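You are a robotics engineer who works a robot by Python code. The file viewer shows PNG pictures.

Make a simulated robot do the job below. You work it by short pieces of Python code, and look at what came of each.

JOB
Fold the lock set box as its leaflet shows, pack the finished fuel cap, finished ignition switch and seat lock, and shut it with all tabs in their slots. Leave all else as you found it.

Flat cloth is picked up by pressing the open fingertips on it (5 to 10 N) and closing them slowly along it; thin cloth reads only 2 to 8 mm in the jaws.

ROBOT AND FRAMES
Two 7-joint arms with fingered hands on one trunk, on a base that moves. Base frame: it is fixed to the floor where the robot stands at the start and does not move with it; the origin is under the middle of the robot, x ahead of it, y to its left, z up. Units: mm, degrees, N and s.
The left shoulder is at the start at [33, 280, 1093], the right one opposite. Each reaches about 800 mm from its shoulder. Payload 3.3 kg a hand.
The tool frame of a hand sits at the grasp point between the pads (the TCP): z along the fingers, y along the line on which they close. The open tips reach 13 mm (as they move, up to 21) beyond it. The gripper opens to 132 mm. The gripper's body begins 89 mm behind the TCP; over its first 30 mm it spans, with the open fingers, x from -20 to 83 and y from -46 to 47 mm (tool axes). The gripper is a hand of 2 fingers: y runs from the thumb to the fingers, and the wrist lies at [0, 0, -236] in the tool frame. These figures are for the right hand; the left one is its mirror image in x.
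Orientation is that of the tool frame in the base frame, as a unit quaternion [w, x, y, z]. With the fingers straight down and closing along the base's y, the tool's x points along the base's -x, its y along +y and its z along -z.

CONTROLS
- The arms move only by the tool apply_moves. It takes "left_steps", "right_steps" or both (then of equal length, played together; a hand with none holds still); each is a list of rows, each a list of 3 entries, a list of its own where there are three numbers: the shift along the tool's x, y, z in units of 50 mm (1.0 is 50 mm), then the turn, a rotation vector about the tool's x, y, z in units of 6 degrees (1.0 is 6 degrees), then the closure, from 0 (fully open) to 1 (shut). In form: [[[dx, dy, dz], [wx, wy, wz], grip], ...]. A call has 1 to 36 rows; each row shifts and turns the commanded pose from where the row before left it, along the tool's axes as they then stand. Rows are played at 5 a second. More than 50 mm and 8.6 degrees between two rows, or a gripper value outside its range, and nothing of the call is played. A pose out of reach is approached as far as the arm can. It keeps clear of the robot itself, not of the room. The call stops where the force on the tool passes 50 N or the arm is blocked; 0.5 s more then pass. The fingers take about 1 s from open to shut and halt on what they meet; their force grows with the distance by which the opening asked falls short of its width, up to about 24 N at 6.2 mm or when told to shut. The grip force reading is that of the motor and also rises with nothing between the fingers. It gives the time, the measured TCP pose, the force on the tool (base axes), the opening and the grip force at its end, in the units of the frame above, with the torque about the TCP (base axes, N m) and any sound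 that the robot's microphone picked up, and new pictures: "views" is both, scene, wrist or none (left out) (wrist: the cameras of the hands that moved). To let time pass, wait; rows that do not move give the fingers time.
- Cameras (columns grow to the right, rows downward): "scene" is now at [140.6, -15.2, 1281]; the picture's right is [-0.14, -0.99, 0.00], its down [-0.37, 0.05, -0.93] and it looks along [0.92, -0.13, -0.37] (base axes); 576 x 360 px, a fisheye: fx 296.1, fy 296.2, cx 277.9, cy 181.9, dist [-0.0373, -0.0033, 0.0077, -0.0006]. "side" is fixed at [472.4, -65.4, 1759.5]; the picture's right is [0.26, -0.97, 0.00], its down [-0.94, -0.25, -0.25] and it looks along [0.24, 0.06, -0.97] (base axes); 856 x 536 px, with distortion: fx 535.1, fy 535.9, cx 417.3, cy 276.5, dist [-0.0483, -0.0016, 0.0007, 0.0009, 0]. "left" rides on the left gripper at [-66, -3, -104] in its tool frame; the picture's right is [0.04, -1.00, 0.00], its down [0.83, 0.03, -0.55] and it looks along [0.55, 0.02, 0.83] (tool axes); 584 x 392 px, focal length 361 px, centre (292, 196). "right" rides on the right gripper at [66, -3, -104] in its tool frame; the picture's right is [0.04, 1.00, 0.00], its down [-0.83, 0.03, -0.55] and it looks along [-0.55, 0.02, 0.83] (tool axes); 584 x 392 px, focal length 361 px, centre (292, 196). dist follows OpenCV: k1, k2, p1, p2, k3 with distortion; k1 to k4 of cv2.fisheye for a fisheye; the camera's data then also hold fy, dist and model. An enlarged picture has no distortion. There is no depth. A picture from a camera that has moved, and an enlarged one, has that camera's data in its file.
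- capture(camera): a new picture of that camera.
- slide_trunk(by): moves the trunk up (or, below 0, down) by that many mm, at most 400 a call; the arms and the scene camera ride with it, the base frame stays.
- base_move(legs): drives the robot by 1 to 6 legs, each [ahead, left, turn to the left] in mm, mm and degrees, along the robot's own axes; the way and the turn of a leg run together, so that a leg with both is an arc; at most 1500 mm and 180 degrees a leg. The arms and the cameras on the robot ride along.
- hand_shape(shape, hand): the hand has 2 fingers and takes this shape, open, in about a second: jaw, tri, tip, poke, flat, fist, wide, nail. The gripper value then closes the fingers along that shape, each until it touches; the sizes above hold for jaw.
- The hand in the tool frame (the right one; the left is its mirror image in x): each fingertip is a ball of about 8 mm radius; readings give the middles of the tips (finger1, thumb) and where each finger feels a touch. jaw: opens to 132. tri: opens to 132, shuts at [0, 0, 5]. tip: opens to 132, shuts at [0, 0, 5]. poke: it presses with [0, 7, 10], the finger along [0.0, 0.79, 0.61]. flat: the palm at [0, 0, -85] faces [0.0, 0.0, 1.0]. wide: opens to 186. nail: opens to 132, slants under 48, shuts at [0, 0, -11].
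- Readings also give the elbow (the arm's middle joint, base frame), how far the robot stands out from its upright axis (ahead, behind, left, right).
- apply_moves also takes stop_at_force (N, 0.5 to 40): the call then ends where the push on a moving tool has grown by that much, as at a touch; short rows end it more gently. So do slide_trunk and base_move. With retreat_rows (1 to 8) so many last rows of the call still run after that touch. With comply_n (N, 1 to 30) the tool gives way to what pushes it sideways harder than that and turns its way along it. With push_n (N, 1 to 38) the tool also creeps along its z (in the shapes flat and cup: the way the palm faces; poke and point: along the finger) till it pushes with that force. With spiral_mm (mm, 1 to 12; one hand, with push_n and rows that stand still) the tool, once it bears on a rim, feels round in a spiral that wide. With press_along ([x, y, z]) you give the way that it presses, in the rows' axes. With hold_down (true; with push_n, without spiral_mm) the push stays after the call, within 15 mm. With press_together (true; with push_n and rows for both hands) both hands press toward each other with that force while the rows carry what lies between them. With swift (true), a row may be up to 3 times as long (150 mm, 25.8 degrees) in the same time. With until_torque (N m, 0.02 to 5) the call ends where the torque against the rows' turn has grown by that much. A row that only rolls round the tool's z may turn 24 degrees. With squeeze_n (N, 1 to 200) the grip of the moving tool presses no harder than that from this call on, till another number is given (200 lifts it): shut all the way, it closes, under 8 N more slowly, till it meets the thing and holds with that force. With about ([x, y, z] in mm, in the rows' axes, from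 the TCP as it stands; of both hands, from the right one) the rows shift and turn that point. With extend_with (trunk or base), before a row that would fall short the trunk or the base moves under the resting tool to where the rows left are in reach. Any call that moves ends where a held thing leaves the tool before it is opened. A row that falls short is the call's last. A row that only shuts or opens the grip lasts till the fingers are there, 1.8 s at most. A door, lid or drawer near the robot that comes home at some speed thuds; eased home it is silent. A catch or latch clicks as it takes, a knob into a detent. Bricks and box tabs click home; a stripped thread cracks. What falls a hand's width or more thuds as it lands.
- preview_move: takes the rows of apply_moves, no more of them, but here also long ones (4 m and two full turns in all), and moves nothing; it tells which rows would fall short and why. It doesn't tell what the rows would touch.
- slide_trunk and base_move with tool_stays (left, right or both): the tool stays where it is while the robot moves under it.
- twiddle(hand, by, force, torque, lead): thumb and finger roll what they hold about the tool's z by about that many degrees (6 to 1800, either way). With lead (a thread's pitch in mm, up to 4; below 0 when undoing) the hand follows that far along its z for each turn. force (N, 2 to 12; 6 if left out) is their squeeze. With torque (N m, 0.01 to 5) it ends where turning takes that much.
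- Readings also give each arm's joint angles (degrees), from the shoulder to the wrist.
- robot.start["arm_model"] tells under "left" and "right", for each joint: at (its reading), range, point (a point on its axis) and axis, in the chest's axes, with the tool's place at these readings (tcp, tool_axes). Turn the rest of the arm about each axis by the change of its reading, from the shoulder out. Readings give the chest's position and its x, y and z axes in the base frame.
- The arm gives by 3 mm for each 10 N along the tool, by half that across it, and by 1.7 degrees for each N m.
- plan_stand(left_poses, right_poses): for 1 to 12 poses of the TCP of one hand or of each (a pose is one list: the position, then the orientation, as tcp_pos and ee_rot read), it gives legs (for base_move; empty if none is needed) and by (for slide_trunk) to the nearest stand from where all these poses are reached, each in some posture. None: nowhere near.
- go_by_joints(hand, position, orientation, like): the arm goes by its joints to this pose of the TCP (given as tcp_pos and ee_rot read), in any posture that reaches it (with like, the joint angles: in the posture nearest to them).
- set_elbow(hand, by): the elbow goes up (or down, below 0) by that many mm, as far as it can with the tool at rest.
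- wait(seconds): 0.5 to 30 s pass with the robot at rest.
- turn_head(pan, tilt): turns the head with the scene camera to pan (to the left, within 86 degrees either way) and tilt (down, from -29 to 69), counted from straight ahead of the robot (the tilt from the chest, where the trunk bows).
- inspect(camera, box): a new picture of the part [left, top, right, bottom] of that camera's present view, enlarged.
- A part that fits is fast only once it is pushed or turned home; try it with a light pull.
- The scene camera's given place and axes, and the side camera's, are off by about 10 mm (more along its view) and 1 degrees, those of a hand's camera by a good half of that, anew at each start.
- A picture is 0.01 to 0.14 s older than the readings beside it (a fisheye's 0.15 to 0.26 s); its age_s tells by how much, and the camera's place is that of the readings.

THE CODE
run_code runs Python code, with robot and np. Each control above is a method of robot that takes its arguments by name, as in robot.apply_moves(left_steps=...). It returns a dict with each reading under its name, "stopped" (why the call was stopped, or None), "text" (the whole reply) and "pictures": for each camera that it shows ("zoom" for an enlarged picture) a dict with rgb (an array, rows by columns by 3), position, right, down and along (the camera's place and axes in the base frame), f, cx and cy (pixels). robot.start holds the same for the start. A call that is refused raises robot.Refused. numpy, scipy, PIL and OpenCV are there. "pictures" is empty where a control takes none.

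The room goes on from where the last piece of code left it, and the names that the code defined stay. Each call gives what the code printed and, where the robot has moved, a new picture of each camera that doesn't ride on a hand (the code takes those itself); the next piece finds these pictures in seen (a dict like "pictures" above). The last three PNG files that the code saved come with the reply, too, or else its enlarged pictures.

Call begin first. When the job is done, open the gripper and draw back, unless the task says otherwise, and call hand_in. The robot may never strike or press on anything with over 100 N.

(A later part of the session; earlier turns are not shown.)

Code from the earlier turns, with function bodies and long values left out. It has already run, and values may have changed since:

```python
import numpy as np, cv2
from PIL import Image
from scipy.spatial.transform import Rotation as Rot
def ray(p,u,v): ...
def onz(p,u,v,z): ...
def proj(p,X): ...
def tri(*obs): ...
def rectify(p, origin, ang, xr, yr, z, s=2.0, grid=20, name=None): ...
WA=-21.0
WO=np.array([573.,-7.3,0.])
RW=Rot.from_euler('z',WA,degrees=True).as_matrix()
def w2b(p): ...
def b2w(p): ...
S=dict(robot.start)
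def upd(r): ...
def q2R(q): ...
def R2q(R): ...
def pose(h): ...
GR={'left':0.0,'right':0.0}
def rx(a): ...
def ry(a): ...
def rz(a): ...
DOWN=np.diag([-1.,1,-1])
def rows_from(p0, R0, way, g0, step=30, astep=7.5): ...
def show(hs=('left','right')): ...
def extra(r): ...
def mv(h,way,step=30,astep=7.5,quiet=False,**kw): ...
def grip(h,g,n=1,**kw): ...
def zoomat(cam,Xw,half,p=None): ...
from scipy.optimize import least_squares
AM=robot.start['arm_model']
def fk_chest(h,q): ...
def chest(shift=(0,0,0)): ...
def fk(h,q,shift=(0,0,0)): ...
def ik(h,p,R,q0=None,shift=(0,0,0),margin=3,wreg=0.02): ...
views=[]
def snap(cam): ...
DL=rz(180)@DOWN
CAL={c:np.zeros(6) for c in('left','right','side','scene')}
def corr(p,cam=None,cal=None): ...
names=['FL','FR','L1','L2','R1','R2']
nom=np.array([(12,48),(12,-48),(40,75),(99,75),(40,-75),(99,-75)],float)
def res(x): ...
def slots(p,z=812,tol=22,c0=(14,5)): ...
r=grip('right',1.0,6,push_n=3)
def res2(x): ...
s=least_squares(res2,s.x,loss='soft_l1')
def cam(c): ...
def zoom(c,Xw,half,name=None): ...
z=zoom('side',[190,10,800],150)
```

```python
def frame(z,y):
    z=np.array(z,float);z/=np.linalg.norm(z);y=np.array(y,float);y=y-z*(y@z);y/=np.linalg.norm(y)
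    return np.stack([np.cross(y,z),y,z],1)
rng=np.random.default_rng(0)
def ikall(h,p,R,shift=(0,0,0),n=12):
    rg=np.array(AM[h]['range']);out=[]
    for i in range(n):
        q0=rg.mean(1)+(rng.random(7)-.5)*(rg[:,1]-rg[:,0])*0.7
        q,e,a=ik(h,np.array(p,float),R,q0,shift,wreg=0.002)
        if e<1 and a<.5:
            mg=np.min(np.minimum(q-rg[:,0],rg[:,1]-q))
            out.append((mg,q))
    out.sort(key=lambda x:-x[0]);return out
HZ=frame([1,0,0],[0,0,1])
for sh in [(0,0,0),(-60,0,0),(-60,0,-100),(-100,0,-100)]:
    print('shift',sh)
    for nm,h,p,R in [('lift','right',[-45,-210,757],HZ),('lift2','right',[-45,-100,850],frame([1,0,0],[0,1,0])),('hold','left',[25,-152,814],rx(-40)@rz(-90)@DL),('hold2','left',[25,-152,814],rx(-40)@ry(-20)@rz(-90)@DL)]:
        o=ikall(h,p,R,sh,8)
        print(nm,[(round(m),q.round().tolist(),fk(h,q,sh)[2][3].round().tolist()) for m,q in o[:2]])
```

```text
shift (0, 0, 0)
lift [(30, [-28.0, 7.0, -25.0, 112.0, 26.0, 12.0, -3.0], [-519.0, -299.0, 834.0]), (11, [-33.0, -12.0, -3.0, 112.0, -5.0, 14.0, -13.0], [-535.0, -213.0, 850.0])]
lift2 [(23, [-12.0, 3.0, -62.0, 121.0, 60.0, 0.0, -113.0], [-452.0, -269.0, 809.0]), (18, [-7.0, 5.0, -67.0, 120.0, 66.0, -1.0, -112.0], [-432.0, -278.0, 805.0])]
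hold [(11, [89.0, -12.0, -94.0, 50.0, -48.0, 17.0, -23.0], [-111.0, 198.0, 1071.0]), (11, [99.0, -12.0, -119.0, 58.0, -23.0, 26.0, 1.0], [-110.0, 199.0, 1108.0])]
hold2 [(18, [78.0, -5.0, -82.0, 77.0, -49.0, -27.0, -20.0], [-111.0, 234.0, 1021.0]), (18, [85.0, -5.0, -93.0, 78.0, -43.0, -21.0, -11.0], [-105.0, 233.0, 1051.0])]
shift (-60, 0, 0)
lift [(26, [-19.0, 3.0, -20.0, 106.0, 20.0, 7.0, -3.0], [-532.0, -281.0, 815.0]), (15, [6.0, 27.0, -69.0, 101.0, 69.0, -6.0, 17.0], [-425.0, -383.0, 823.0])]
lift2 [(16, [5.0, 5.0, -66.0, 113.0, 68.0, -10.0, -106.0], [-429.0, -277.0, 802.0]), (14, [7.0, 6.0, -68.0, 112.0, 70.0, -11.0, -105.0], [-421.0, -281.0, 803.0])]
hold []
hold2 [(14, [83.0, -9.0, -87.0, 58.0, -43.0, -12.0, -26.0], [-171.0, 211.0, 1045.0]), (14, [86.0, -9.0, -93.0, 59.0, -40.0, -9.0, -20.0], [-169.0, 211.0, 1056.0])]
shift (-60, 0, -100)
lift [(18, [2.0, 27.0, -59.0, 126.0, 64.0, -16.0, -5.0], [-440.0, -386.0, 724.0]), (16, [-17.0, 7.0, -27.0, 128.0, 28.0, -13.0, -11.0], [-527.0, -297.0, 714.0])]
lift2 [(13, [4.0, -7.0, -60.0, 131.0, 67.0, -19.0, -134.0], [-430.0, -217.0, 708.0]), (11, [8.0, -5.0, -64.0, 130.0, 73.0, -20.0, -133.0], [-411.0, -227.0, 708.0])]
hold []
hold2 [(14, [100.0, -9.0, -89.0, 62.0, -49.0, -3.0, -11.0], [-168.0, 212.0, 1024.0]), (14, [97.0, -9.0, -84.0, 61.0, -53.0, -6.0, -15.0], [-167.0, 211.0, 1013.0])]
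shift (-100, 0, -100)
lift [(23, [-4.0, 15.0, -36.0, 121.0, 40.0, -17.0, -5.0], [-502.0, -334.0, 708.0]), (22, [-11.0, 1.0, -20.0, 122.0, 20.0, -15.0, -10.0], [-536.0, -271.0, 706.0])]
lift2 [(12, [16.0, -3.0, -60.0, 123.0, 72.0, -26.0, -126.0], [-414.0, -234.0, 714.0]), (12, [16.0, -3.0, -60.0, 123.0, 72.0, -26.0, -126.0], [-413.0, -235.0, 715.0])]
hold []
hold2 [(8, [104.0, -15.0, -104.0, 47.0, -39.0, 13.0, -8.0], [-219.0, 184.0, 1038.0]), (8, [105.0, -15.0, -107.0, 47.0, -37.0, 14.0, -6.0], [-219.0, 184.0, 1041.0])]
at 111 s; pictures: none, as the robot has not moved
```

```python
TZ=800.
R=ry(-20)@DOWN
print(ik('right',np.array([110,11,816.]),R))
mv('right',[([0,-100,900],R,0.3),([108,11,840],R,0.3)])
upd(robot.wait(seconds=1));show('right')
r=mv('right',([108,11,808],R,0.3),step=2,stop_at_force=3.0)
r=grip('right',0.3,4,push_n=6,press_along=list(R.T@np.array([0,0,-1.])))
print([l for l in r['text'].split('\n') if 'mean' in l or 'touch' in l])
```

```text
(array([  98.9,  -20. , -101.7,   38.4,  -74.3,   -3.5,   59.6]), 1.6, 0.9)
  >> right hand out of reach, approached as far as the arm can: row 12 (row 12: the arm would meet the robot's body; short by 8.0 mm and 0.0 degrees) | right joints allow a turn about the tool's z of: [100.0, 0.0]
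right p [ 85.9 -12.1 851.6] z [0.35, -0.0, -0.94] y [0.01, 1.0, -0.0] F [ 0.1 -0.1 -0.3] M [-0.02, -0.01, -0.04] w 89.1 gf 0.1 tips [[-0.8, 54.1, 5.3], [0.2, -55.2, 6.0]] q [117.7, -14.5, -121.5, 68.5, -61.0, 14.9, 86.2]
right p [ 85.7 -12.  851.5] z [0.35, -0.0, -0.94] y [0.01, 1.0, -0.0] F [-0.2 -0.4  0.1] M [-0.0, 0.03, 0.01] w 89.1 gf 0.1 tips [[-0.8, 54.1, 5.3], [0.2, -55.2, 6.0]] q [117.7, -14.6, -121.5, 68.4, -61.0, 14.9, 86.2]
  >> right joints allow a turn about the tool's z of: [110.0, -40.0]
right p [ 99.9   1.9 826.3] z [0.34, -0.0, -0.94] y [-0.0, 1.0, -0.0] F [-1.4  0.8  0.3] M [-0.0, 0.03, 0.03] w 89.2 gf 0.1 tips [[-0.8, 54.1, 5.3], [0.2, -55.2, 6.0]] q [98.3, -16.9, -92.2, 43.4, -80.8, -11.8, 59.8]
  >> right_touch: [[5.2, 57.1, 14.4], -] | right joints allow a turn about the tool's z of: [120.0, -50.0]
right p [101.4   3.2 818.7] z [0.34, -0.0, -0.94] y [-0.0, 1.0, -0.0] F [0.  0.2 1.4] M [0.06, -0.02, -0.03] w 89.0 gf 0.0 tips [[-0.8, 54.1, 5.3], [0.2, -55.2, 6.0]] q [97.3, -16.8, -92.6, 43.6, -80.1, -12.5, 59.9]
['left_mean force: [-0.14, 0.09, -0.08]', 'right_mean force: [0.31, -0.01, -0.03]', 'right_touch: [[5.2, 57.1, 14.4], -]']
at 123 s; pictures: scene, side
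```

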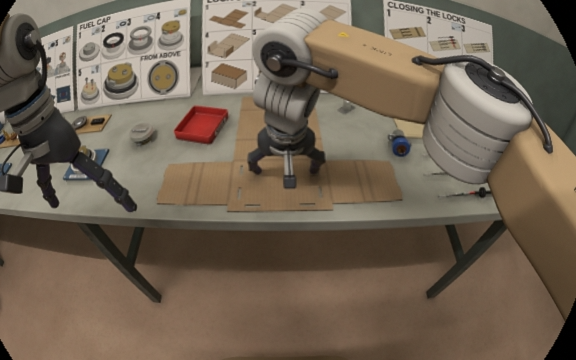

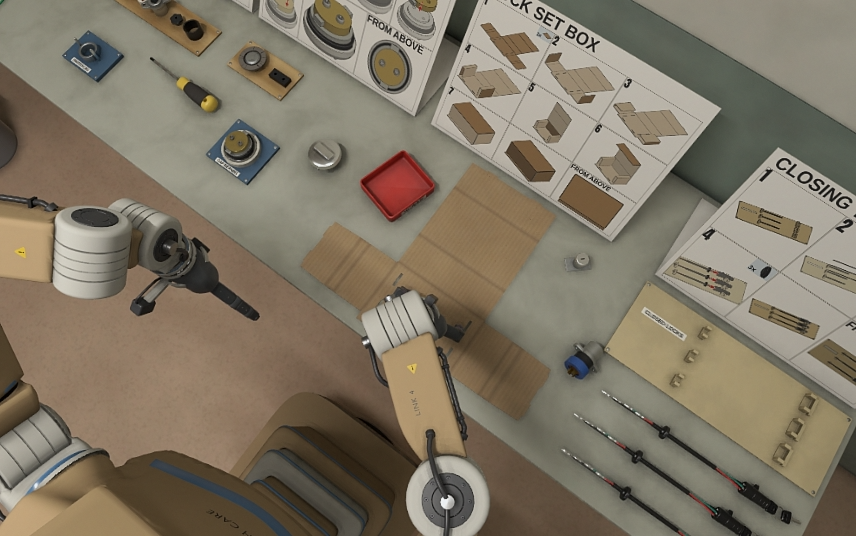

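```python
def mean(r,h): 
    return RW.T@np.array(r.get(h+'_mean force',r[h+'_force']))
dn=lambda h:[float(x) for x in pose(h)[1].T@np.array([0,0,-1.])]
r=grip('right',0.3,6,push_n=5,press_along=dn('right'));print(mean(r,'right'))
p,R_=pose('right')
r=mv('right',(p+[-30,0,0],R_,0.3),step=4,push_n=5,press_along=dn('right'))
im=rectify(cam('side'),WO,WA,(-100,440),(-320,320),803,s=1.5,name='rect.png')
```

```text
>> right_touch: [[5.8, 56.9, 14.2], [5.1, -61.0, 13.2]] | right joints allow a turn about the tool's z of: [120.0, -40.0]
right p [ 99.8   1.8 816.2] z [0.34, 0.0, -0.94] y [0.0, 1.0, 0.01] F [-0.7 -1.   5.5] M [0.23, 0.0, 0.03] w 91.5 gf 0.1 tips [[-0.8, 54.1, 5.3], [0.2, -55.2, 6.0]] q [97.1, -16.4, -92.4, 44.2, -79.8, -12.7, 60.0]
[-0.1 -0.5  4.1]
  >> right_touch: [[5.0, 50.1, 14.2], [4.5, -53.4, 14.5]] | right joints allow a turn about the tool's z of: [100.0, -150.0]
right p [ 70.8   3.  817.6] z [0.34, 0.0, -0.94] y [0.0, 1.0, 0.0] F [1.4 1.  6.6] M [0.18, -0.08, -0.08] w 82.3 gf 1.9 tips [[-0.1, 48.3, 6.0], [0.8, -47.6, 4.5]] q [96.1, -12.6, -88.9, 58.4, -84.7, -17.4, 70.4]
at 127 s; pictures: scene, side, rect.png
```

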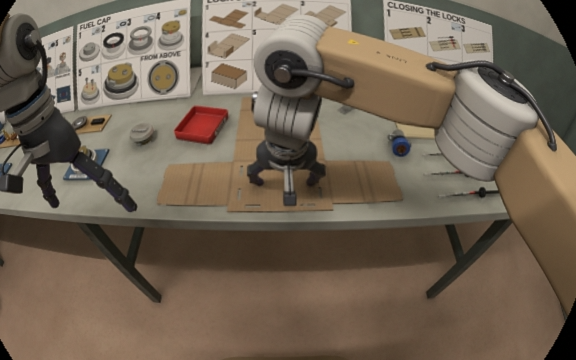

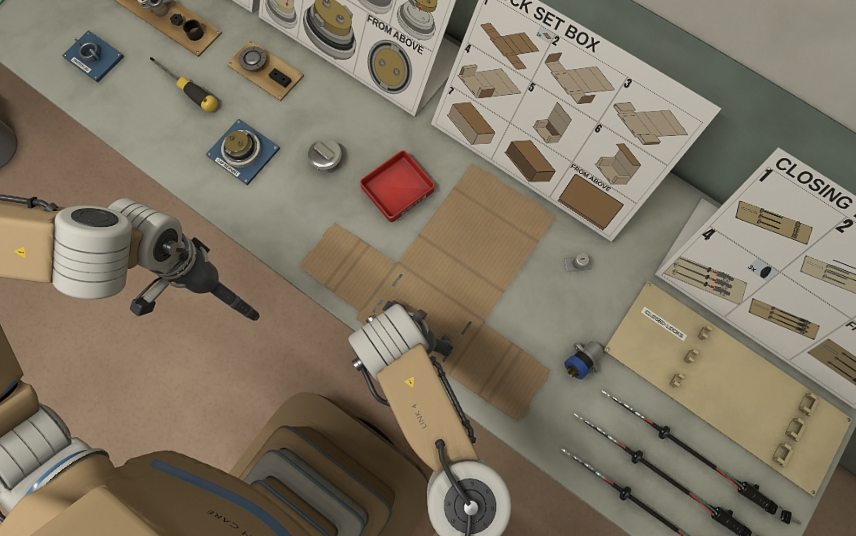

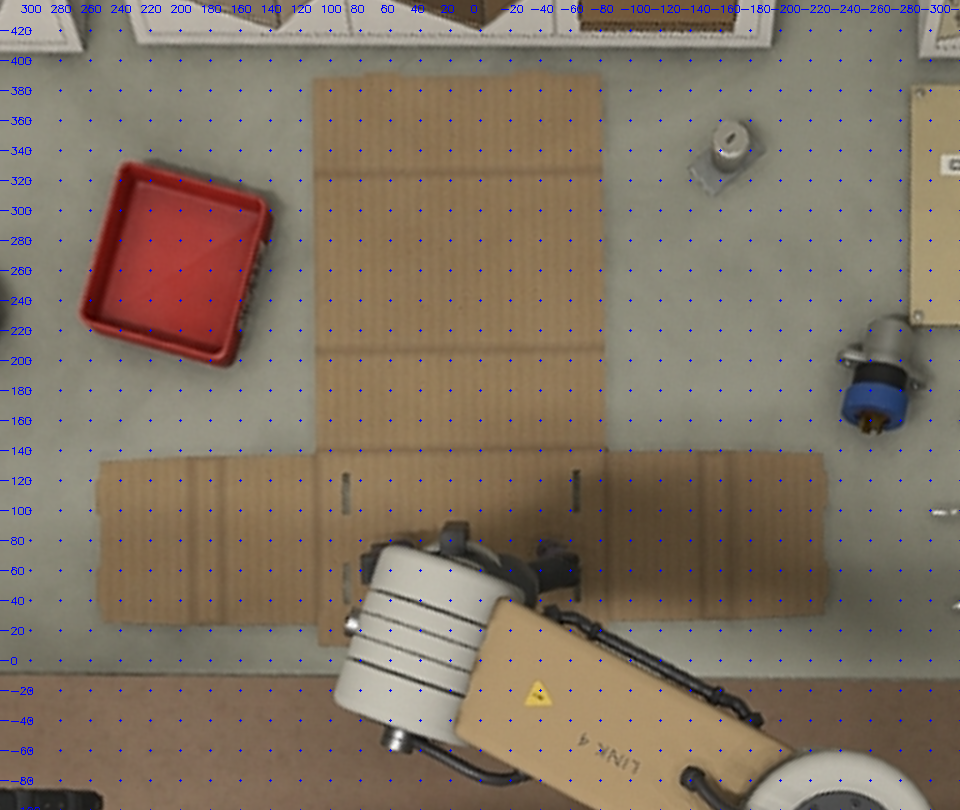

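```python
p,R_=pose('right')
mv('right',[(p+[0,0,15],R,0.3),([82,8,835],R,0.0)]);upd(robot.wait(seconds=1))
mv('right',([82,8,821],R,0.0),step=4)
r=grip('right',0.0,8,push_n=5,press_along=dn('right'));print(mean(r,'right'))
p,R_=pose('right')
r=mv('right',(p+[-25,0,0],R_,0.0),step=4,push_n=5,press_along=dn('right'))
im=rectify(cam('side'),WO,WA,(-100,440),(-320,320),803,s=1.5,name='rect.png')
```

```text
>> right joints allow a turn about the tool's z of: [100.0, -60.0]
right p [ 81.8   8.6 831.2] z [0.34, -0.0, -0.94] y [-0.01, 1.0, -0.0] F [-1.4  0.4 -0.4] M [0.03, -0.07, 0.01] w 128.7 gf 0.1 tips [[0.0, 73.6, 5.3], [0.5, -74.5, 4.7]] q [99.5, -15.4, -92.9, 52.0, -82.3, -11.4, 67.0]
  >> right joints allow a turn about the tool's z of: [100.0, -30.0]
right p [ 81.3   8.3 821.7] z [0.34, 0.0, -0.94] y [0.0, 1.0, 0.0] F [ 0.9  0.7 -0.1] M [-0.01, -0.01, -0.02] w 131.9 gf 0.0 tips [[0.0, 73.6, 5.3], [0.5, -74.7, 5.3]] q [102.1, -15.6, -100.8, 55.1, -77.3, -4.9, 71.8]
  >> right_touch: [[4.4, 79.4, 10.1], [4.9, -81.6, 10.7]] | right joints allow a turn about the tool's z of: [110.0, -40.0]
right p [ 82.7   8.4 814.6] z [0.34, -0.0, -0.94] y [0.0, 1.0, 0.0] F [1.4 1.5 5.8] M [-0.16, -0.04, -0.02] w 131.2 gf 0.0 tips [[-0.2, 74.8, 5.0], [0.7, -75.1, 4.4]] q [101.3, -15.8, -101.2, 54.9, -76.8, -5.5, 71.7]
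[0.5 0.5 2.6]
  >> right_touch: [[4.2, 78.8, 10.4], [3.9, -80.7, 11.9]] | right joints allow a turn about the tool's z of: [90.0, -90.0]
right p [ 58.    8.3 815.5] z [0.35, -0.0, -0.94] y [0.01, 1.0, 0.0] F [2.4 0.2 6.2] M [-0.05, -0.06, 0.03] w 132.2 gf 0.0 tips [[0.7, 74.3, 5.1], [0.4, -75.1, 5.3]] q [101.1, -13.3, -98.5, 64.8, -79.7, -9.1, 78.8]
at 133 s; pictures: scene, side, rect.png
```

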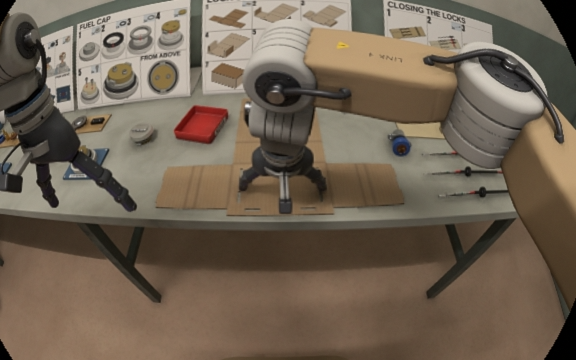

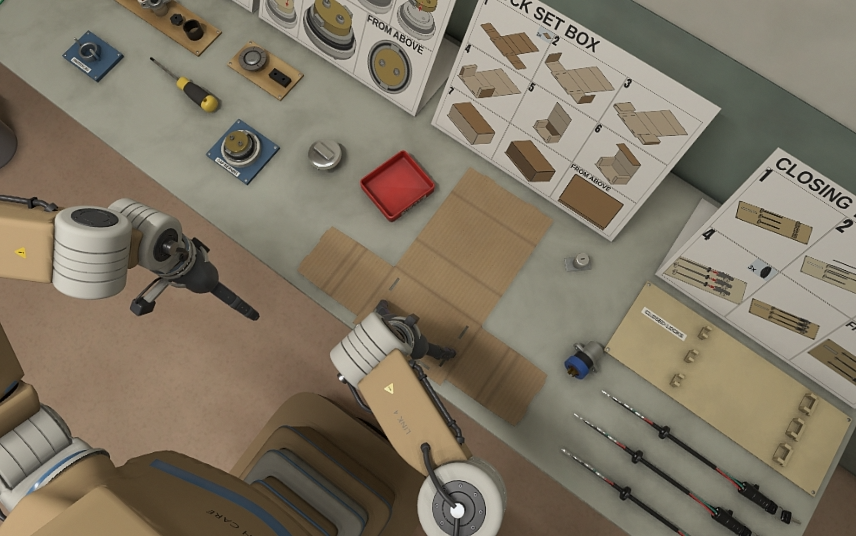

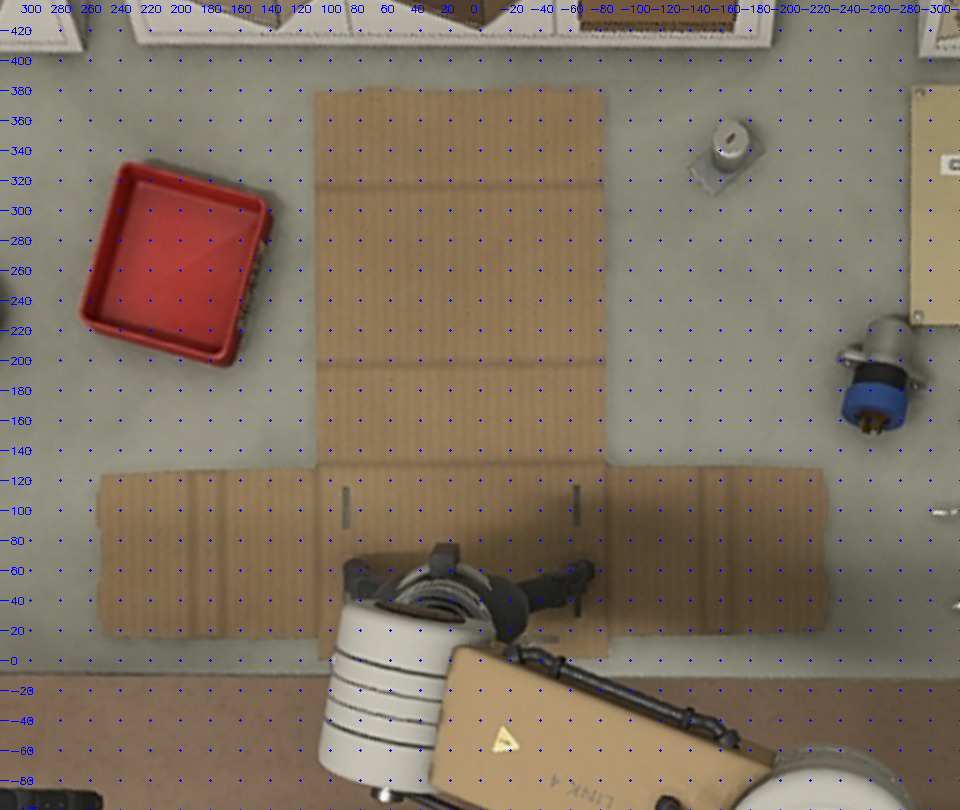

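```python
p,R_=pose('right');R=ry(-45)@DOWN
mv('right',[(p+[0,0,15],R_,0.0),([85,8,830],R,0.2)]);upd(robot.wait(seconds=0.5))
mv('right',([85,8,819],R,0.2),step=4)
r=grip('right',0.2,8,push_n=4,press_along=dn('right'));print(mean(r,'right'))
p,R_=pose('right')
r=mv('right',(p+[-35,0,0],R_,0.2),step=4,push_n=4,press_along=dn('right'))
im=rectify(cam('side'),WO,WA,(-100,440),(-320,320),803,s=1.5,name='rect.png')
```

```text
>> right joints allow a turn about the tool's z of: [80.0, 0.0]
right p [ 83.2   8.9 827.6] z [0.7, -0.0, -0.71] y [0.0, 1.0, 0.0] F [0.2 1.1 0.8] M [-0.03, -0.0, -0.03] w 103.5 gf 0.0 tips [[-0.1, 60.5, 4.9], [0.4, -61.5, 4.7]] q [106.2, -16.3, -113.7, 83.9, -73.2, -29.2, 102.8]
  >> right joints allow a turn about the tool's z of: [80.0, 0.0]
right p [ 86.1   8.3 820.5] z [0.7, 0.0, -0.71] y [-0.0, 1.0, -0.0] F [-0.5  0.5  0.9] M [0.04, -0.01, 0.01] w 103.4 gf 0.1 tips [[-0.1, 60.5, 4.9], [0.4, -61.5, 4.7]] q [105.1, -16.3, -114.6, 83.3, -72.0, -30.1, 101.8]
  >> right_touch: [[4.9, 65.1, 13.7], [5.2, -69.0, 12.1]] | right joints allow a turn about the tool's z of: [80.0, 0.0]
right p [ 85.7   8.  816. ] z [0.71, 0.01, -0.71] y [-0.0, 1.0, 0.0] F [-0.9 -0.2  4.1] M [0.05, -0.02, -0.01] w 102.7 gf 0.0 tips [[-0.1, 60.5, 4.9], [0.2, -61.6, 5.3]] q [104.4, -16.3, -115.1, 82.9, -71.4, -30.8, 101.6]
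[0.1 0.1 2.5]
  >> right_touch: [[5.4, 63.9, 12.9], [4.4, -66.8, 13.3]] | right joints allow a turn about the tool's z of: [60.0, 0.0]
right p [ 51.6   7.7 815.2] z [0.71, 0.0, -0.7] y [-0.0, 1.0, -0.0] F [ 2.5 -1.2  4.5] M [-0.01, -0.04, -0.02] w 102.7 gf 0.1 tips [[0.9, 59.5, 4.6], [0.2, -61.2, 5.1]] q [104.5, -17.8, -113.1, 90.4, -78.9, -32.6, 111.6]
at 141 s; pictures: scene, side, rect.png
```

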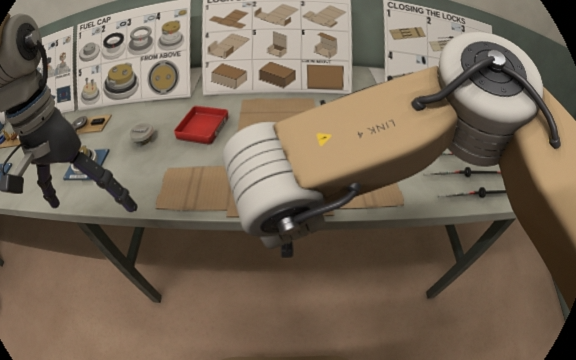

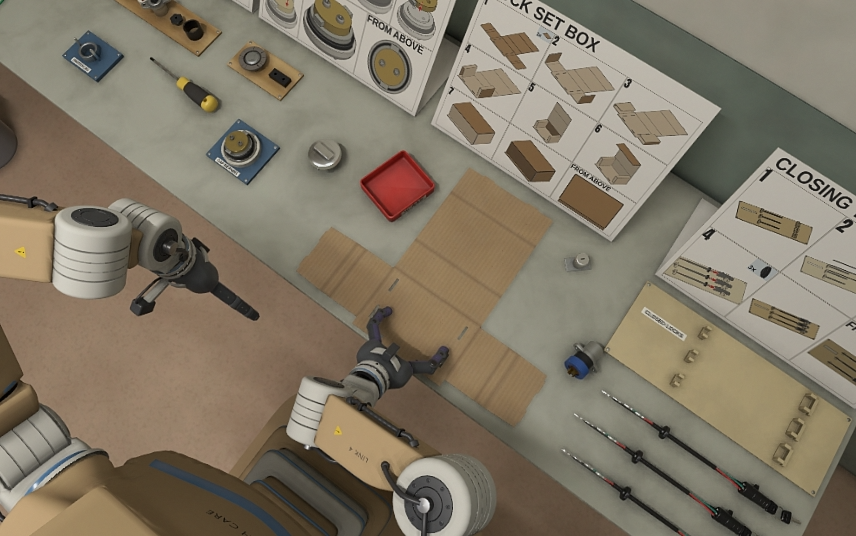

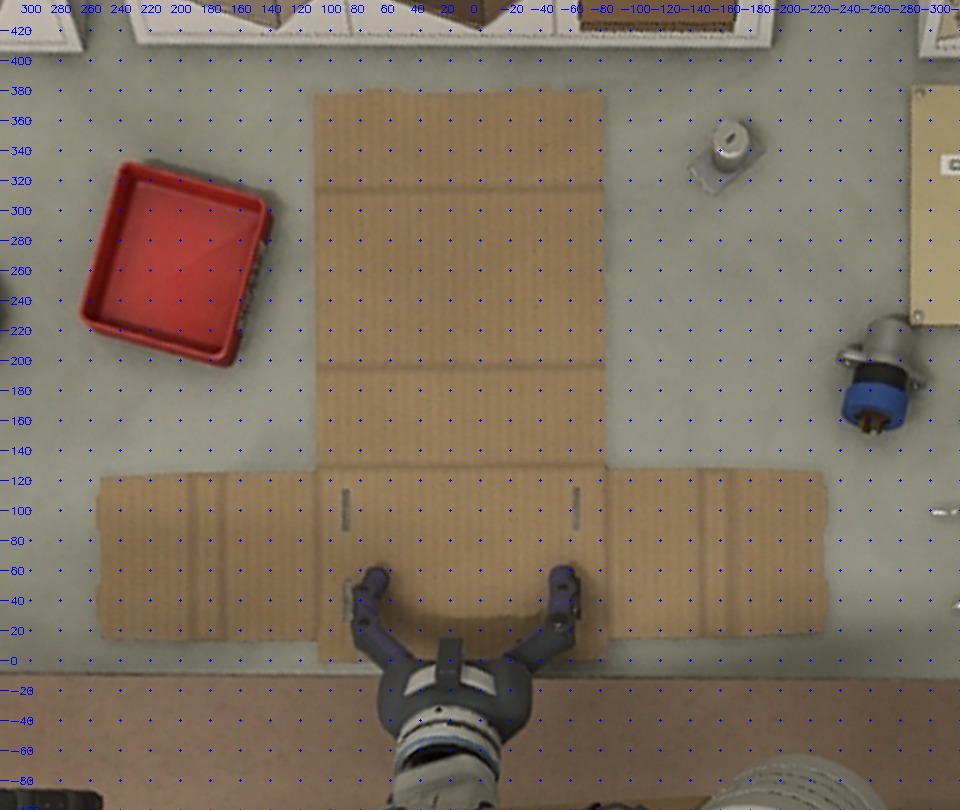

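```python
p,R_=pose('right');R=ry(-25)@DOWN
mv('right',[(p+[0,0,25],R_,0.0),([70,8,840],R,0.0)])
upd(robot.hand_shape(shape='wide',hand='right'));upd(robot.wait(seconds=1));show('right')
tz=S['right_fingertips'][0][2]
mv('right',([75,8,803+8.5+tz*0.9+5],R,0.0),step=4)
r=grip('right',0.0,8,push_n=4,press_along=dn('right'));print(mean(r,'right'))
p,R_=pose('right')
r=mv('right',(p+[-30,0,0],R_,0.0),step=4,push_n=4,press_along=dn('right'))
im=rectify(cam('side'),WO,WA,(-100,440),(-320,320),803,s=1.5,name='rect.png')
```

```text
>> right joints allow a turn about the tool's z of: [90.0, -40.0]
right p [ 69.9   8.7 840.6] z [0.42, -0.0, -0.91] y [0.01, 1.0, -0.0] F [0.1 0.3 0.3] M [-0.02, 0.02, 0.0] w 131.5 gf 0.1 tips [[-0.3, 74.2, 5.4], [0.0, -74.3, 4.9]] q [108.2, -13.8, -107.1, 70.5, -73.1, -4.5, 85.5]
right p [ 70.2   8.8 840.2] z [0.42, -0.0, -0.91] y [0.01, 1.0, -0.0] F [ 0.1  1.2 -0.3] M [-0.0, 0.01, 0.03] w 185.9 gf 0.1 tips [[0.6, 101.9, -12.5], [1.1, -101.8, -14.7]] q [108.2, -13.9, -107.2, 70.3, -73.1, -4.5, 85.5]
  >> right joints allow a turn about the tool's z of: [100.0, -40.0]
right p [ 73.9   6.3 803.9] z [0.42, 0.0, -0.91] y [-0.0, 1.0, -0.0] F [-0.6 -0.   0. ] M [0.03, 0.0, -0.02] w 185.9 gf 0.2 tips [[0.6, 101.9, -12.5], [1.1, -101.8, -14.7]] q [103.6, -13.9, -109.9, 69.2, -69.6, -8.0, 84.3]
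  >> right_touch: [[2.4, 103.2, -8.6], [3.4, -101.7, -9.1]] | right joints allow a turn about the tool's z of: [100.0, -40.0]
right p [ 73.6   7.5 796.1] z [0.42, 0.0, -0.91] y [-0.0, 1.0, 0.0] F [-0.  -1.3  2.9] M [0.08, -0.01, -0.04] w 185.9 gf 0.0 tips [[0.4, 103.7, -13.2], [1.1, -101.8, -14.7]] q [102.5, -14.1, -110.5, 68.5, -68.8, -8.6, 84.0]
[-0.1 -0.   0.9]
  >> right_touch: [[3.0, 101.8, -7.0], [3.8, -102.3, -8.7]] | right joints allow a turn about the tool's z of: [90.0, -60.0]
right p [ 45.    6.9 797.7] z [0.43, 0.01, -0.9] y [-0.0, 1.0, 0.01] F [1.  0.4 3.7] M [0.18, 0.0, -0.04] w 185.4 gf 0.1 tips [[0.1, 102.0, -11.8], [1.1, -101.8, -14.7]] q [102.8, -12.7, -108.0, 77.8, -72.3, -12.3, 91.4]
at 150 s; pictures: scene, side, rect.png
```

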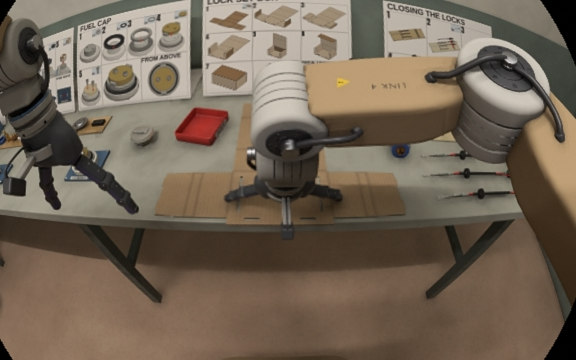

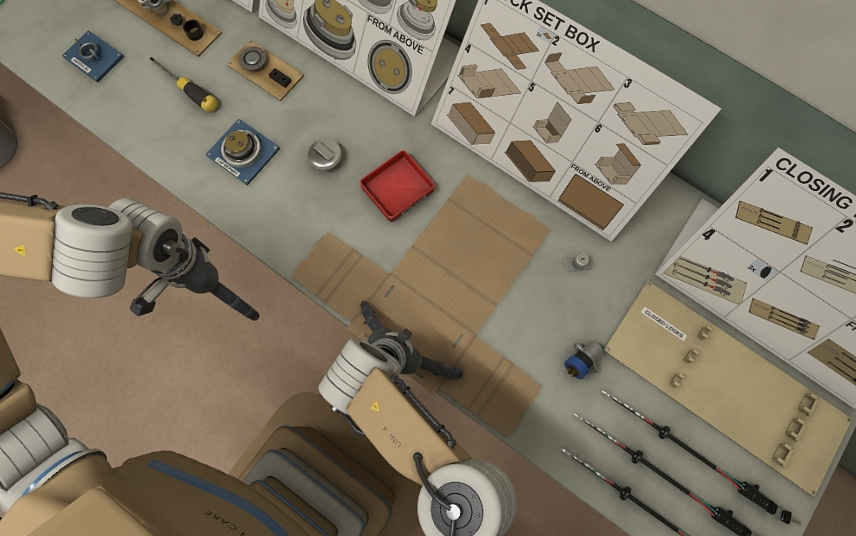

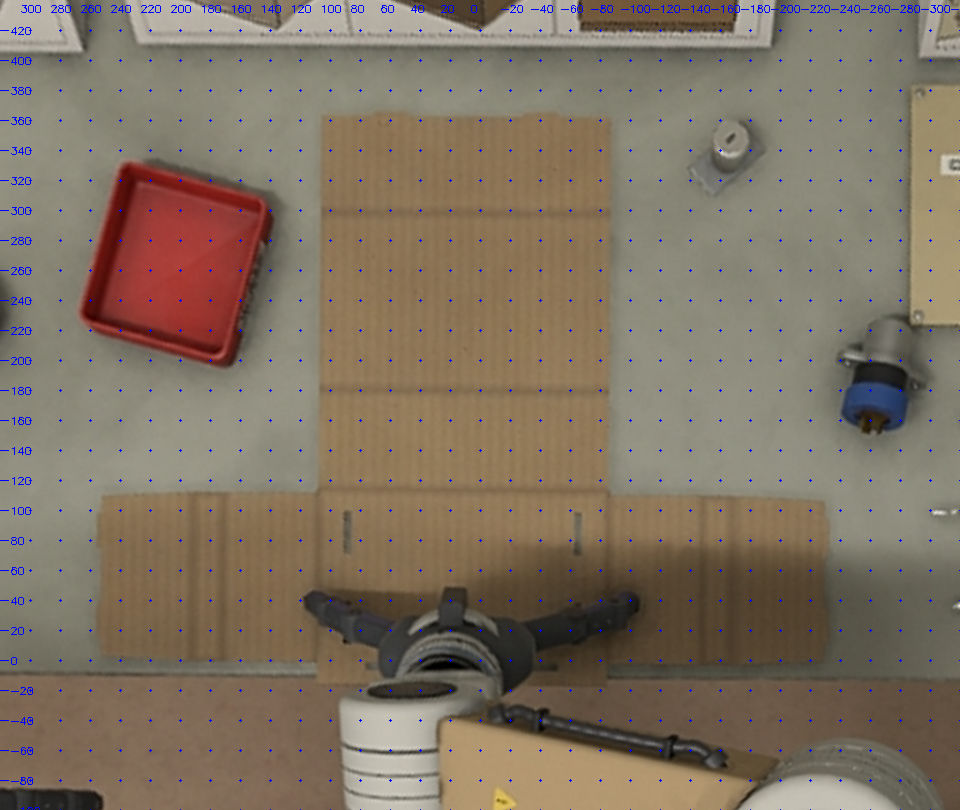

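```python
p,R_=pose('right')
mv('right',[(p+[0,0,15],R,0.0),([85,8,812],R,0.0)],quiet=True)
mv('right',([85,8,798],R,0.0),step=4)
r=grip('right',0.0,8,push_n=6,press_along=dn('right'));print(mean(r,'right'))
p,R_=pose('right')
r=mv('right',(p+[-42,0,0],R_,0.0),step=3,push_n=6,press_along=dn('right'))
im=rectify(cam('side'),WO,WA,(-100,440),(-320,320),803,s=1.5,name='rect.png')
```

```text
>> right joints allow a turn about the tool's z of: [110.0, -20.0]
right p [ 85.    9.3 799.9] z [0.42, 0.0, -0.91] y [-0.0, 1.0, 0.0] F [0.4 0.1 1.3] M [0.02, -0.0, -0.05] w 184.7 gf 0.0 tips [[-0.3, 101.5, -12.2], [1.1, -101.8, -14.7]] q [102.0, -15.3, -110.2, 63.0, -68.8, -7.2, 80.1]
  >> right_touch: [[2.7, 101.5, -6.7], [4.4, -104.7, -9.0]] | right joints allow a turn about the tool's z of: [110.0, -20.0]
right p [ 87.   10.7 797. ] z [0.42, 0.01, -0.91] y [-0.0, 1.0, 0.01] F [-0.4  0.3  7.5] M [0.04, 0.06, 0.04] w 184.7 gf 0.1 tips [[-0.7, 101.4, -13.9], [0.1, -101.3, -15.2]] q [101.5, -15.4, -110.4, 62.7, -68.3, -7.5, 79.9]
[ 0.6 -0.2  4.2]
  >> right_touch: [[3.0, 103.5, -8.6], [3.1, -102.2, -9.7]] | right joints allow a turn about the tool's z of: [90.0, -60.0]
right p [ 43.4  10.1 796.3] z [0.42, 0.0, -0.91] y [-0.0, 1.0, 0.0] F [1.1 1.2 3.5] M [-0.09, 0.04, 0.07] w 186.1 gf 0.1 tips [[-0.4, 103.8, -14.4], [-0.4, -101.6, -14.7]] q [101.8, -13.2, -106.9, 76.2, -73.4, -12.8, 90.2]
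at 157 s; pictures: scene, side, rect.png
```

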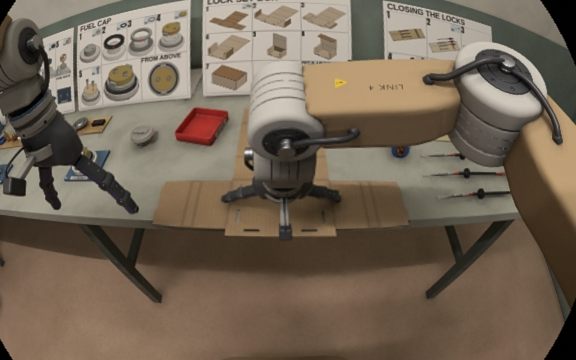

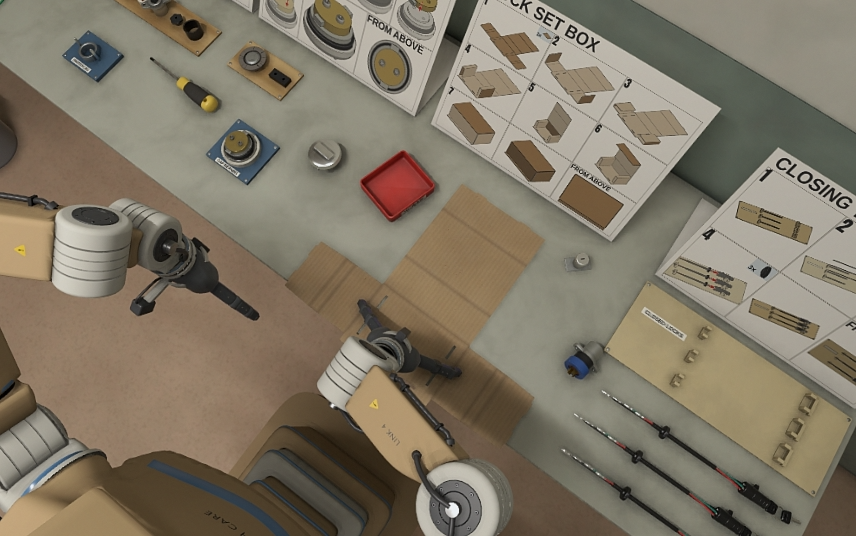

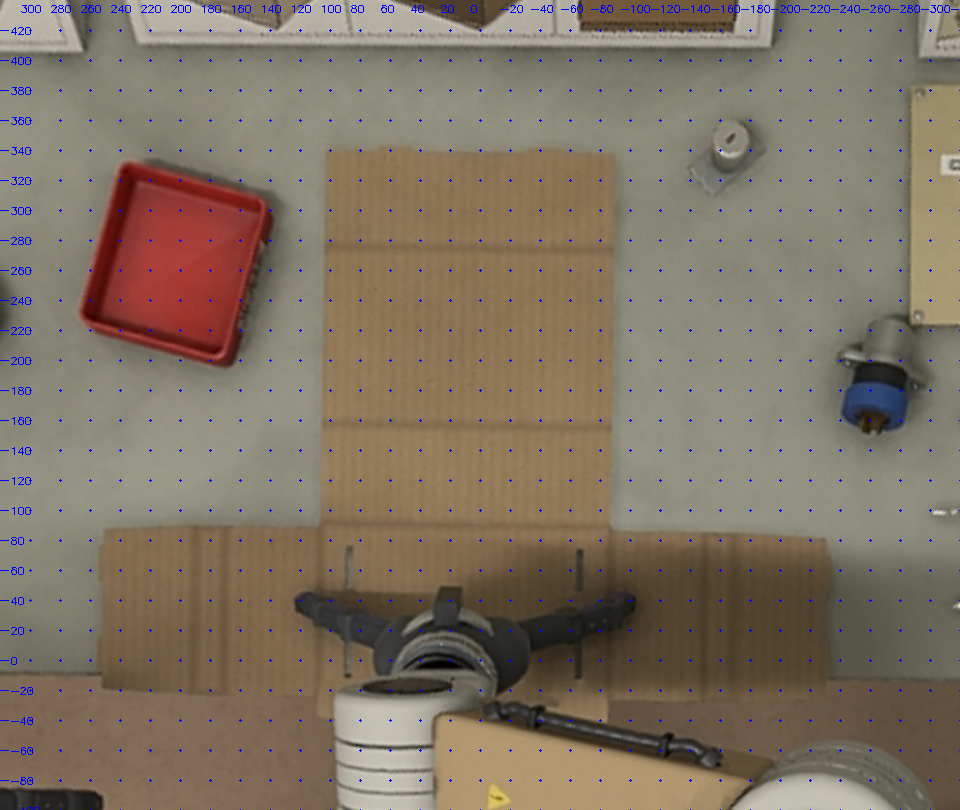

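```python
p,R_=pose('right')
mv('right',[(p+[0,0,15],R,0.0),([65,8,812],R,0.0)],quiet=True)
mv('right',([65,8,798],R,0.0),step=4,quiet=True)
r=grip('right',0.0,8,push_n=6,press_along=dn('right'));print(mean(r,'right'))
p,R_=pose('right')
r=mv('right',(p+[-33,0,0],R_,0.0),step=3,push_n=6,press_along=dn('right'))
p,R_=pose('right')
mv('right',[(p+[0,0,40],R,0.0),([-60,-250,900],R,0.0)])
upd(robot.hand_shape(shape='jaw',hand='right'))
z=zoom('side',[60,10,800],150)
im=rectify(z,WO,WA,(-100,340),(-280,300),803,s=2,name='rect.png')
```

```text
>> right_touch: [[2.4, 101.6, -7.5], [3.1, -101.5, -9.1]] | right joints allow a turn about the tool's z of: [90.0, -40.0]
right p [ 65.    8.5 795.9] z [0.42, 0.0, -0.91] y [0.01, 1.0, 0.01] F [-0.2 -0.6  5. ] M [0.22, 0.01, 0.0] w 185.9 gf 0.1 tips [[0.0, 102.3, -12.4], [-0.4, -101.6, -14.7]] q [101.2, -13.9, -107.6, 69.9, -71.6, -11.5, 85.4]
[-0.5 -0.6  4.7]
  >> right_touch: [[3.1, 101.3, -8.1], [3.2, -103.3, -8.9]] | right joints allow a turn about the tool's z of: [80.0, -60.0]
right p [ 31.2   9.2 796.6] z [0.42, 0.0, -0.91] y [0.01, 1.0, 0.01] F [2.  0.6 5.5] M [0.11, 0.01, -0.08] w 185.1 gf 0.1 tips [[-0.2, 101.8, -11.2], [0.0, -102.0, -16.3]] q [101.2, -12.8, -105.2, 79.7, -75.7, -15.0, 93.9]
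  >> right joints allow a turn about the tool's z of: [70.0, -270.0]
right p [ -58.8 -250.3  899.9] z [0.42, -0.01, -0.91] y [-0.01, 1.0, -0.02] F [ 0.4  0.1 -0.6] M [-0.02, 0.05, 0.02] w 184.2 gf 0.1 tips [[0.2, 102.6, -12.1], [0.1, -100.9, -14.1]] q [154.9, 22.2, -145.9, 144.3, -40.6, -6.6, 101.2]
at 169 s; pictures: scene, side, rect.png
```

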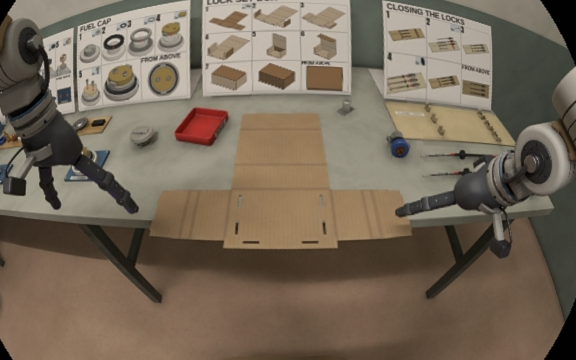

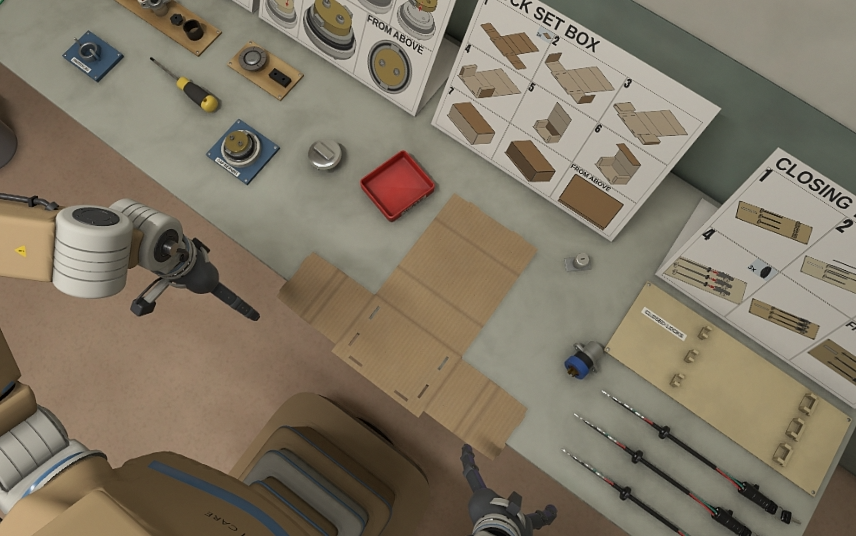

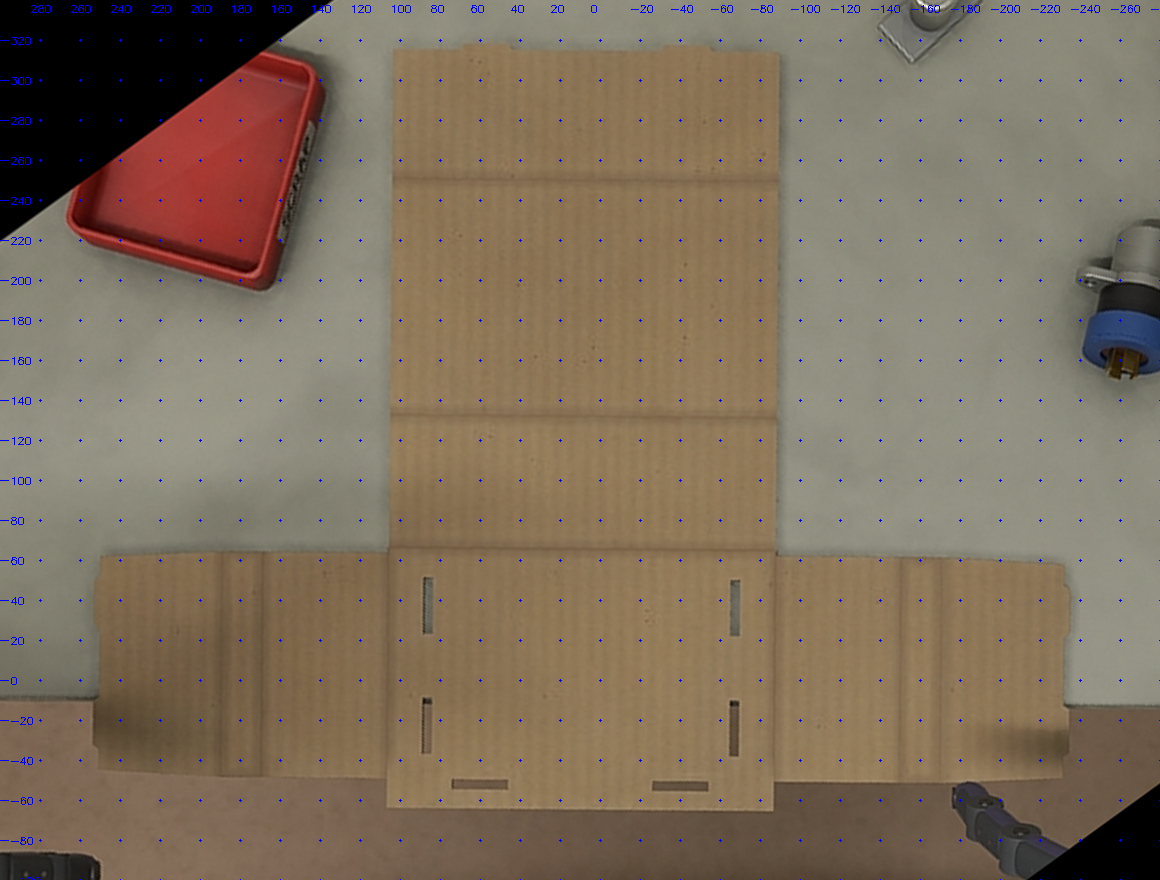

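```python
import time
FT=np.array([0,32.8,16.7])
def dirv(az,el): # azimuth from +u toward +v, elevation up
    a,e=np.radians(az),np.radians(el);return np.array([np.cos(a)*np.cos(e),np.sin(a)*np.cos(e),np.sin(e)])
def tcp_for(tip,R,off=FT): return np.array(tip,float)-R@off
def P7(p,R): return [float(x) for x in w2b(p)]+R2q(RW@R)
RH=frame(dirv(-65,-45),[0,0,1]); RL_=frame(dirv(25,0),[0,0,1])
hold=[P7(tcp_for(t,RH),RH) for t in ([30,-158,811],[30,-158,860],[30,-110,811])]
lift=[P7(tcp_for(t,RL_),RL_) for t in ([-30,-215,785],[-30,-180,850],[-30,-130,850],[-30,-100,860],[-60,-215,785])]
r=robot.plan_stand(left_poses=hold,right_poses=lift);print(r['text'])
for sh in [(0,-80,0),(0,-120,0),(-40,-120,0),(-40,-120,-60)]:
    print(sh)
    for h,t,R in [('left',[30,-158,811],RH),('right',[-30,-215,785],RL_),('right',[-30,-120,850],RL_)]:
        o=ikall(h,tcp_for(t,R),R,sh,8)
        print('  ',h,[(round(m),q.round().tolist(),fk(h,q,sh)[2][3].round().tolist()) for m,q in o[:2]])
```

```text
legs: []
by: 0.0
(0, -80, 0)
   left [(29, [65.0, 16.0, -68.0, 96.0, -55.0, -27.0, 79.0], [-135.0, 259.0, 970.0]), (26, [62.0, 15.0, -64.0, 95.0, -58.0, -29.0, 77.0], [-140.0, 254.0, 959.0])]
   right [(37, [-5.0, 35.0, -59.0, 107.0, 40.0, 8.0, 19.0], [-413.0, -506.0, 849.0]), (36, [-12.0, 31.0, -48.0, 108.0, 30.0, 10.0, 15.0], [-439.0, -491.0, 844.0])]
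   right [(27, [-7.0, 19.0, -58.0, 117.0, 35.0, -6.0, -2.0], [-424.0, -429.0, 818.0]), (26, [-16.0, 11.0, -42.0, 118.0, 19.0, -4.0, -7.0], [-468.0, -395.0, 820.0])]
(0, -120, 0)
   left [(41, [77.0, 25.0, -87.0, 103.0, -43.0, -19.0, 87.0], [-128.0, 265.0, 1022.0]), (41, [85.0, 25.0, -98.0, 103.0, -34.0, -16.0, 92.0], [-120.0, 263.0, 1053.0])]
   right [(39, [-4.0, 29.0, -62.0, 105.0, 41.0, 6.0, 14.0], [-409.0, -516.0, 833.0]), (37, [-13.0, 23.0, -46.0, 107.0, 26.0, 9.0, 8.0], [-446.0, -494.0, 829.0])]
   right [(32, [5.0, 16.0, -74.0, 112.0, 50.0, -8.0, -2.0], [-375.0, -449.0, 812.0]), (30, [-12.0, 7.0, -50.0, 113.0, 25.0, -4.0, -10.0], [-451.0, -410.0, 814.0])]
(-40, -120, 0)
   left [(46, [83.0, 23.0, -94.0, 92.0, -37.0, -10.0, 86.0], [-157.0, 251.0, 1046.0]), (38, [75.0, 22.0, -81.0, 91.0, -46.0, -14.0, 79.0], [-165.0, 250.0, 1014.0])]
   right [(40, [-11.0, 17.0, -35.0, 103.0, 14.0, 7.0, 7.0], [-476.0, -466.0, 819.0]), (35, [-14.0, 12.0, -27.0, 103.0, 4.0, 8.0, 3.0], [-492.0, -443.0, 817.0])]
   right [(37, [9.0, 15.0, -70.0, 107.0, 45.0, -11.0, 4.0], [-391.0, -445.0, 813.0]), (36, [4.0, 13.0, -63.0, 108.0, 39.0, -9.0, 1.0], [-411.0, -436.0, 810.0])]
(-40, -120, -60)
   left [(26, [78.0, 21.0, -71.0, 94.0, -58.0, -14.0, 85.0], [-159.0, 247.0, 973.0]), (24, [77.0, 21.0, -68.0, 94.0, -60.0, -15.0, 84.0], [-160.0, 245.0, 967.0])]
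   right [(29, [14.0, 35.0, -77.0, 115.0, 51.0, -10.0, 17.0], [-375.0, -541.0, 791.0]), (29, [11.0, 34.0, -72.0, 115.0, 47.0, -9.0, 16.0], [-387.0, -538.0, 787.0])]
   right [(25, [17.0, 16.0, -77.0, 119.0, 56.0, -23.0, -3.0], [-354.0, -448.0, 762.0]), (25, [13.0, 14.0, -72.0, 119.0, 51.0, -22.0, -5.0], [-371.0, -443.0, 756.0])]
at 169 s; pictures: scene, side
```

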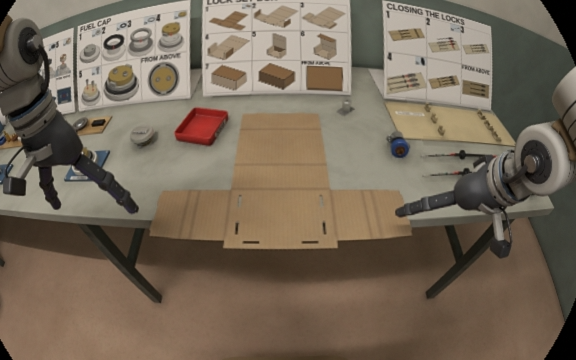

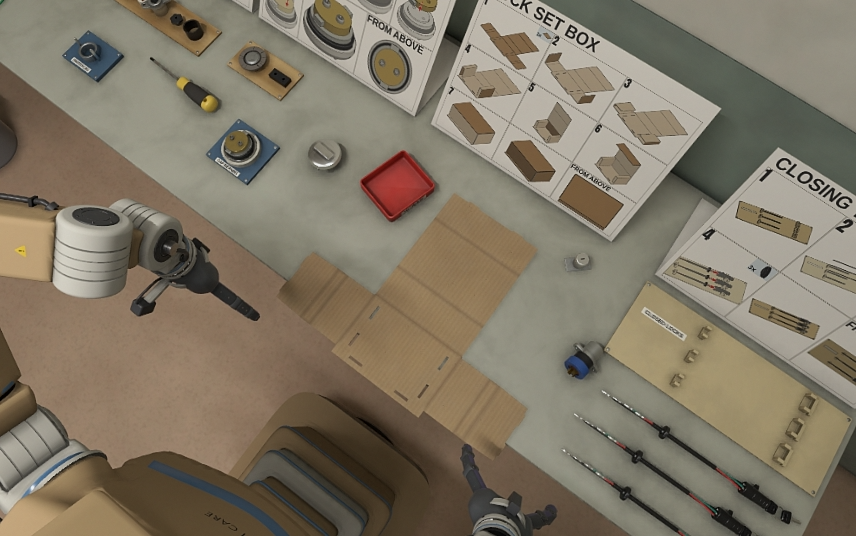

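```python
def robot_w():
    x,y,hd=S['robot x, y, heading'];p=b2w([x,y,0]);return p[0],p[1],hd-WA
def drive_to(u,v,**kw):
    a,b,hd=robot_w();d=rz(-hd)@np.array([u-a,v-b,0])
    r=upd(robot.base_move(legs=[[float(d[0]),float(d[1]),0.0]],**kw));extra(r);print('robot',np.round(robot_w(),1));return r
def goj(h,p,R,like=None):
    kw={} if like is None else {'like':[float(x) for x in like]}
    r=upd(robot.go_by_joints(hand=h,position=[float(x) for x in w2b(p)],orientation=R2q(RW@R),**kw));extra(r);show(h);return r
def shape(h,s):
    r=upd(robot.hand_shape(shape=s,hand=h));GR[h]=0.0;return r
drive_to(-700,-70)
shape('right','flat');shape('left','flat')
off=np.array([-240,0,0])
goj('right',tcp_for([-90,-270,880],RL_)+off,RL_,like=[-8,28,-50,112,30,5,10])
goj('left',tcp_for([0,0,900],RH)+off,RH,like=[75,25,-85,103,-43,-19,87])
```

```text
robot [-702.6  -64.7   -0.2]
right p [-345.8 -278.5  848.4] z [0.9, 0.43, 0.0] y [-0.0, -0.0, 1.0] F [-0.6  0.3  0.2] M [0.0, -0.01, 0.01] w 0.1 gf 0.0 tips [[-0.1, 33.2, 16.9], [0.6, 22.0, 1.7]] q [-27.6, 45.5, -29.6, 133.2, 24.3, 0.8, 17.8]
left p [-254.6   32.1  889.1] z [0.3, -0.64, -0.71] y [0.3, -0.64, 0.7] F [-0.8 -0.2  0.3] M [0.02, -0.0, -0.01] w 0.3 gf 0.1 tips [[0.5, 32.4, 16.6], [-0.1, 20.8, 2.6]] q [80.5, 44.2, -68.3, 113.2, -60.1, -4.6, 89.4]
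at 181 s; pictures: scene, side
```

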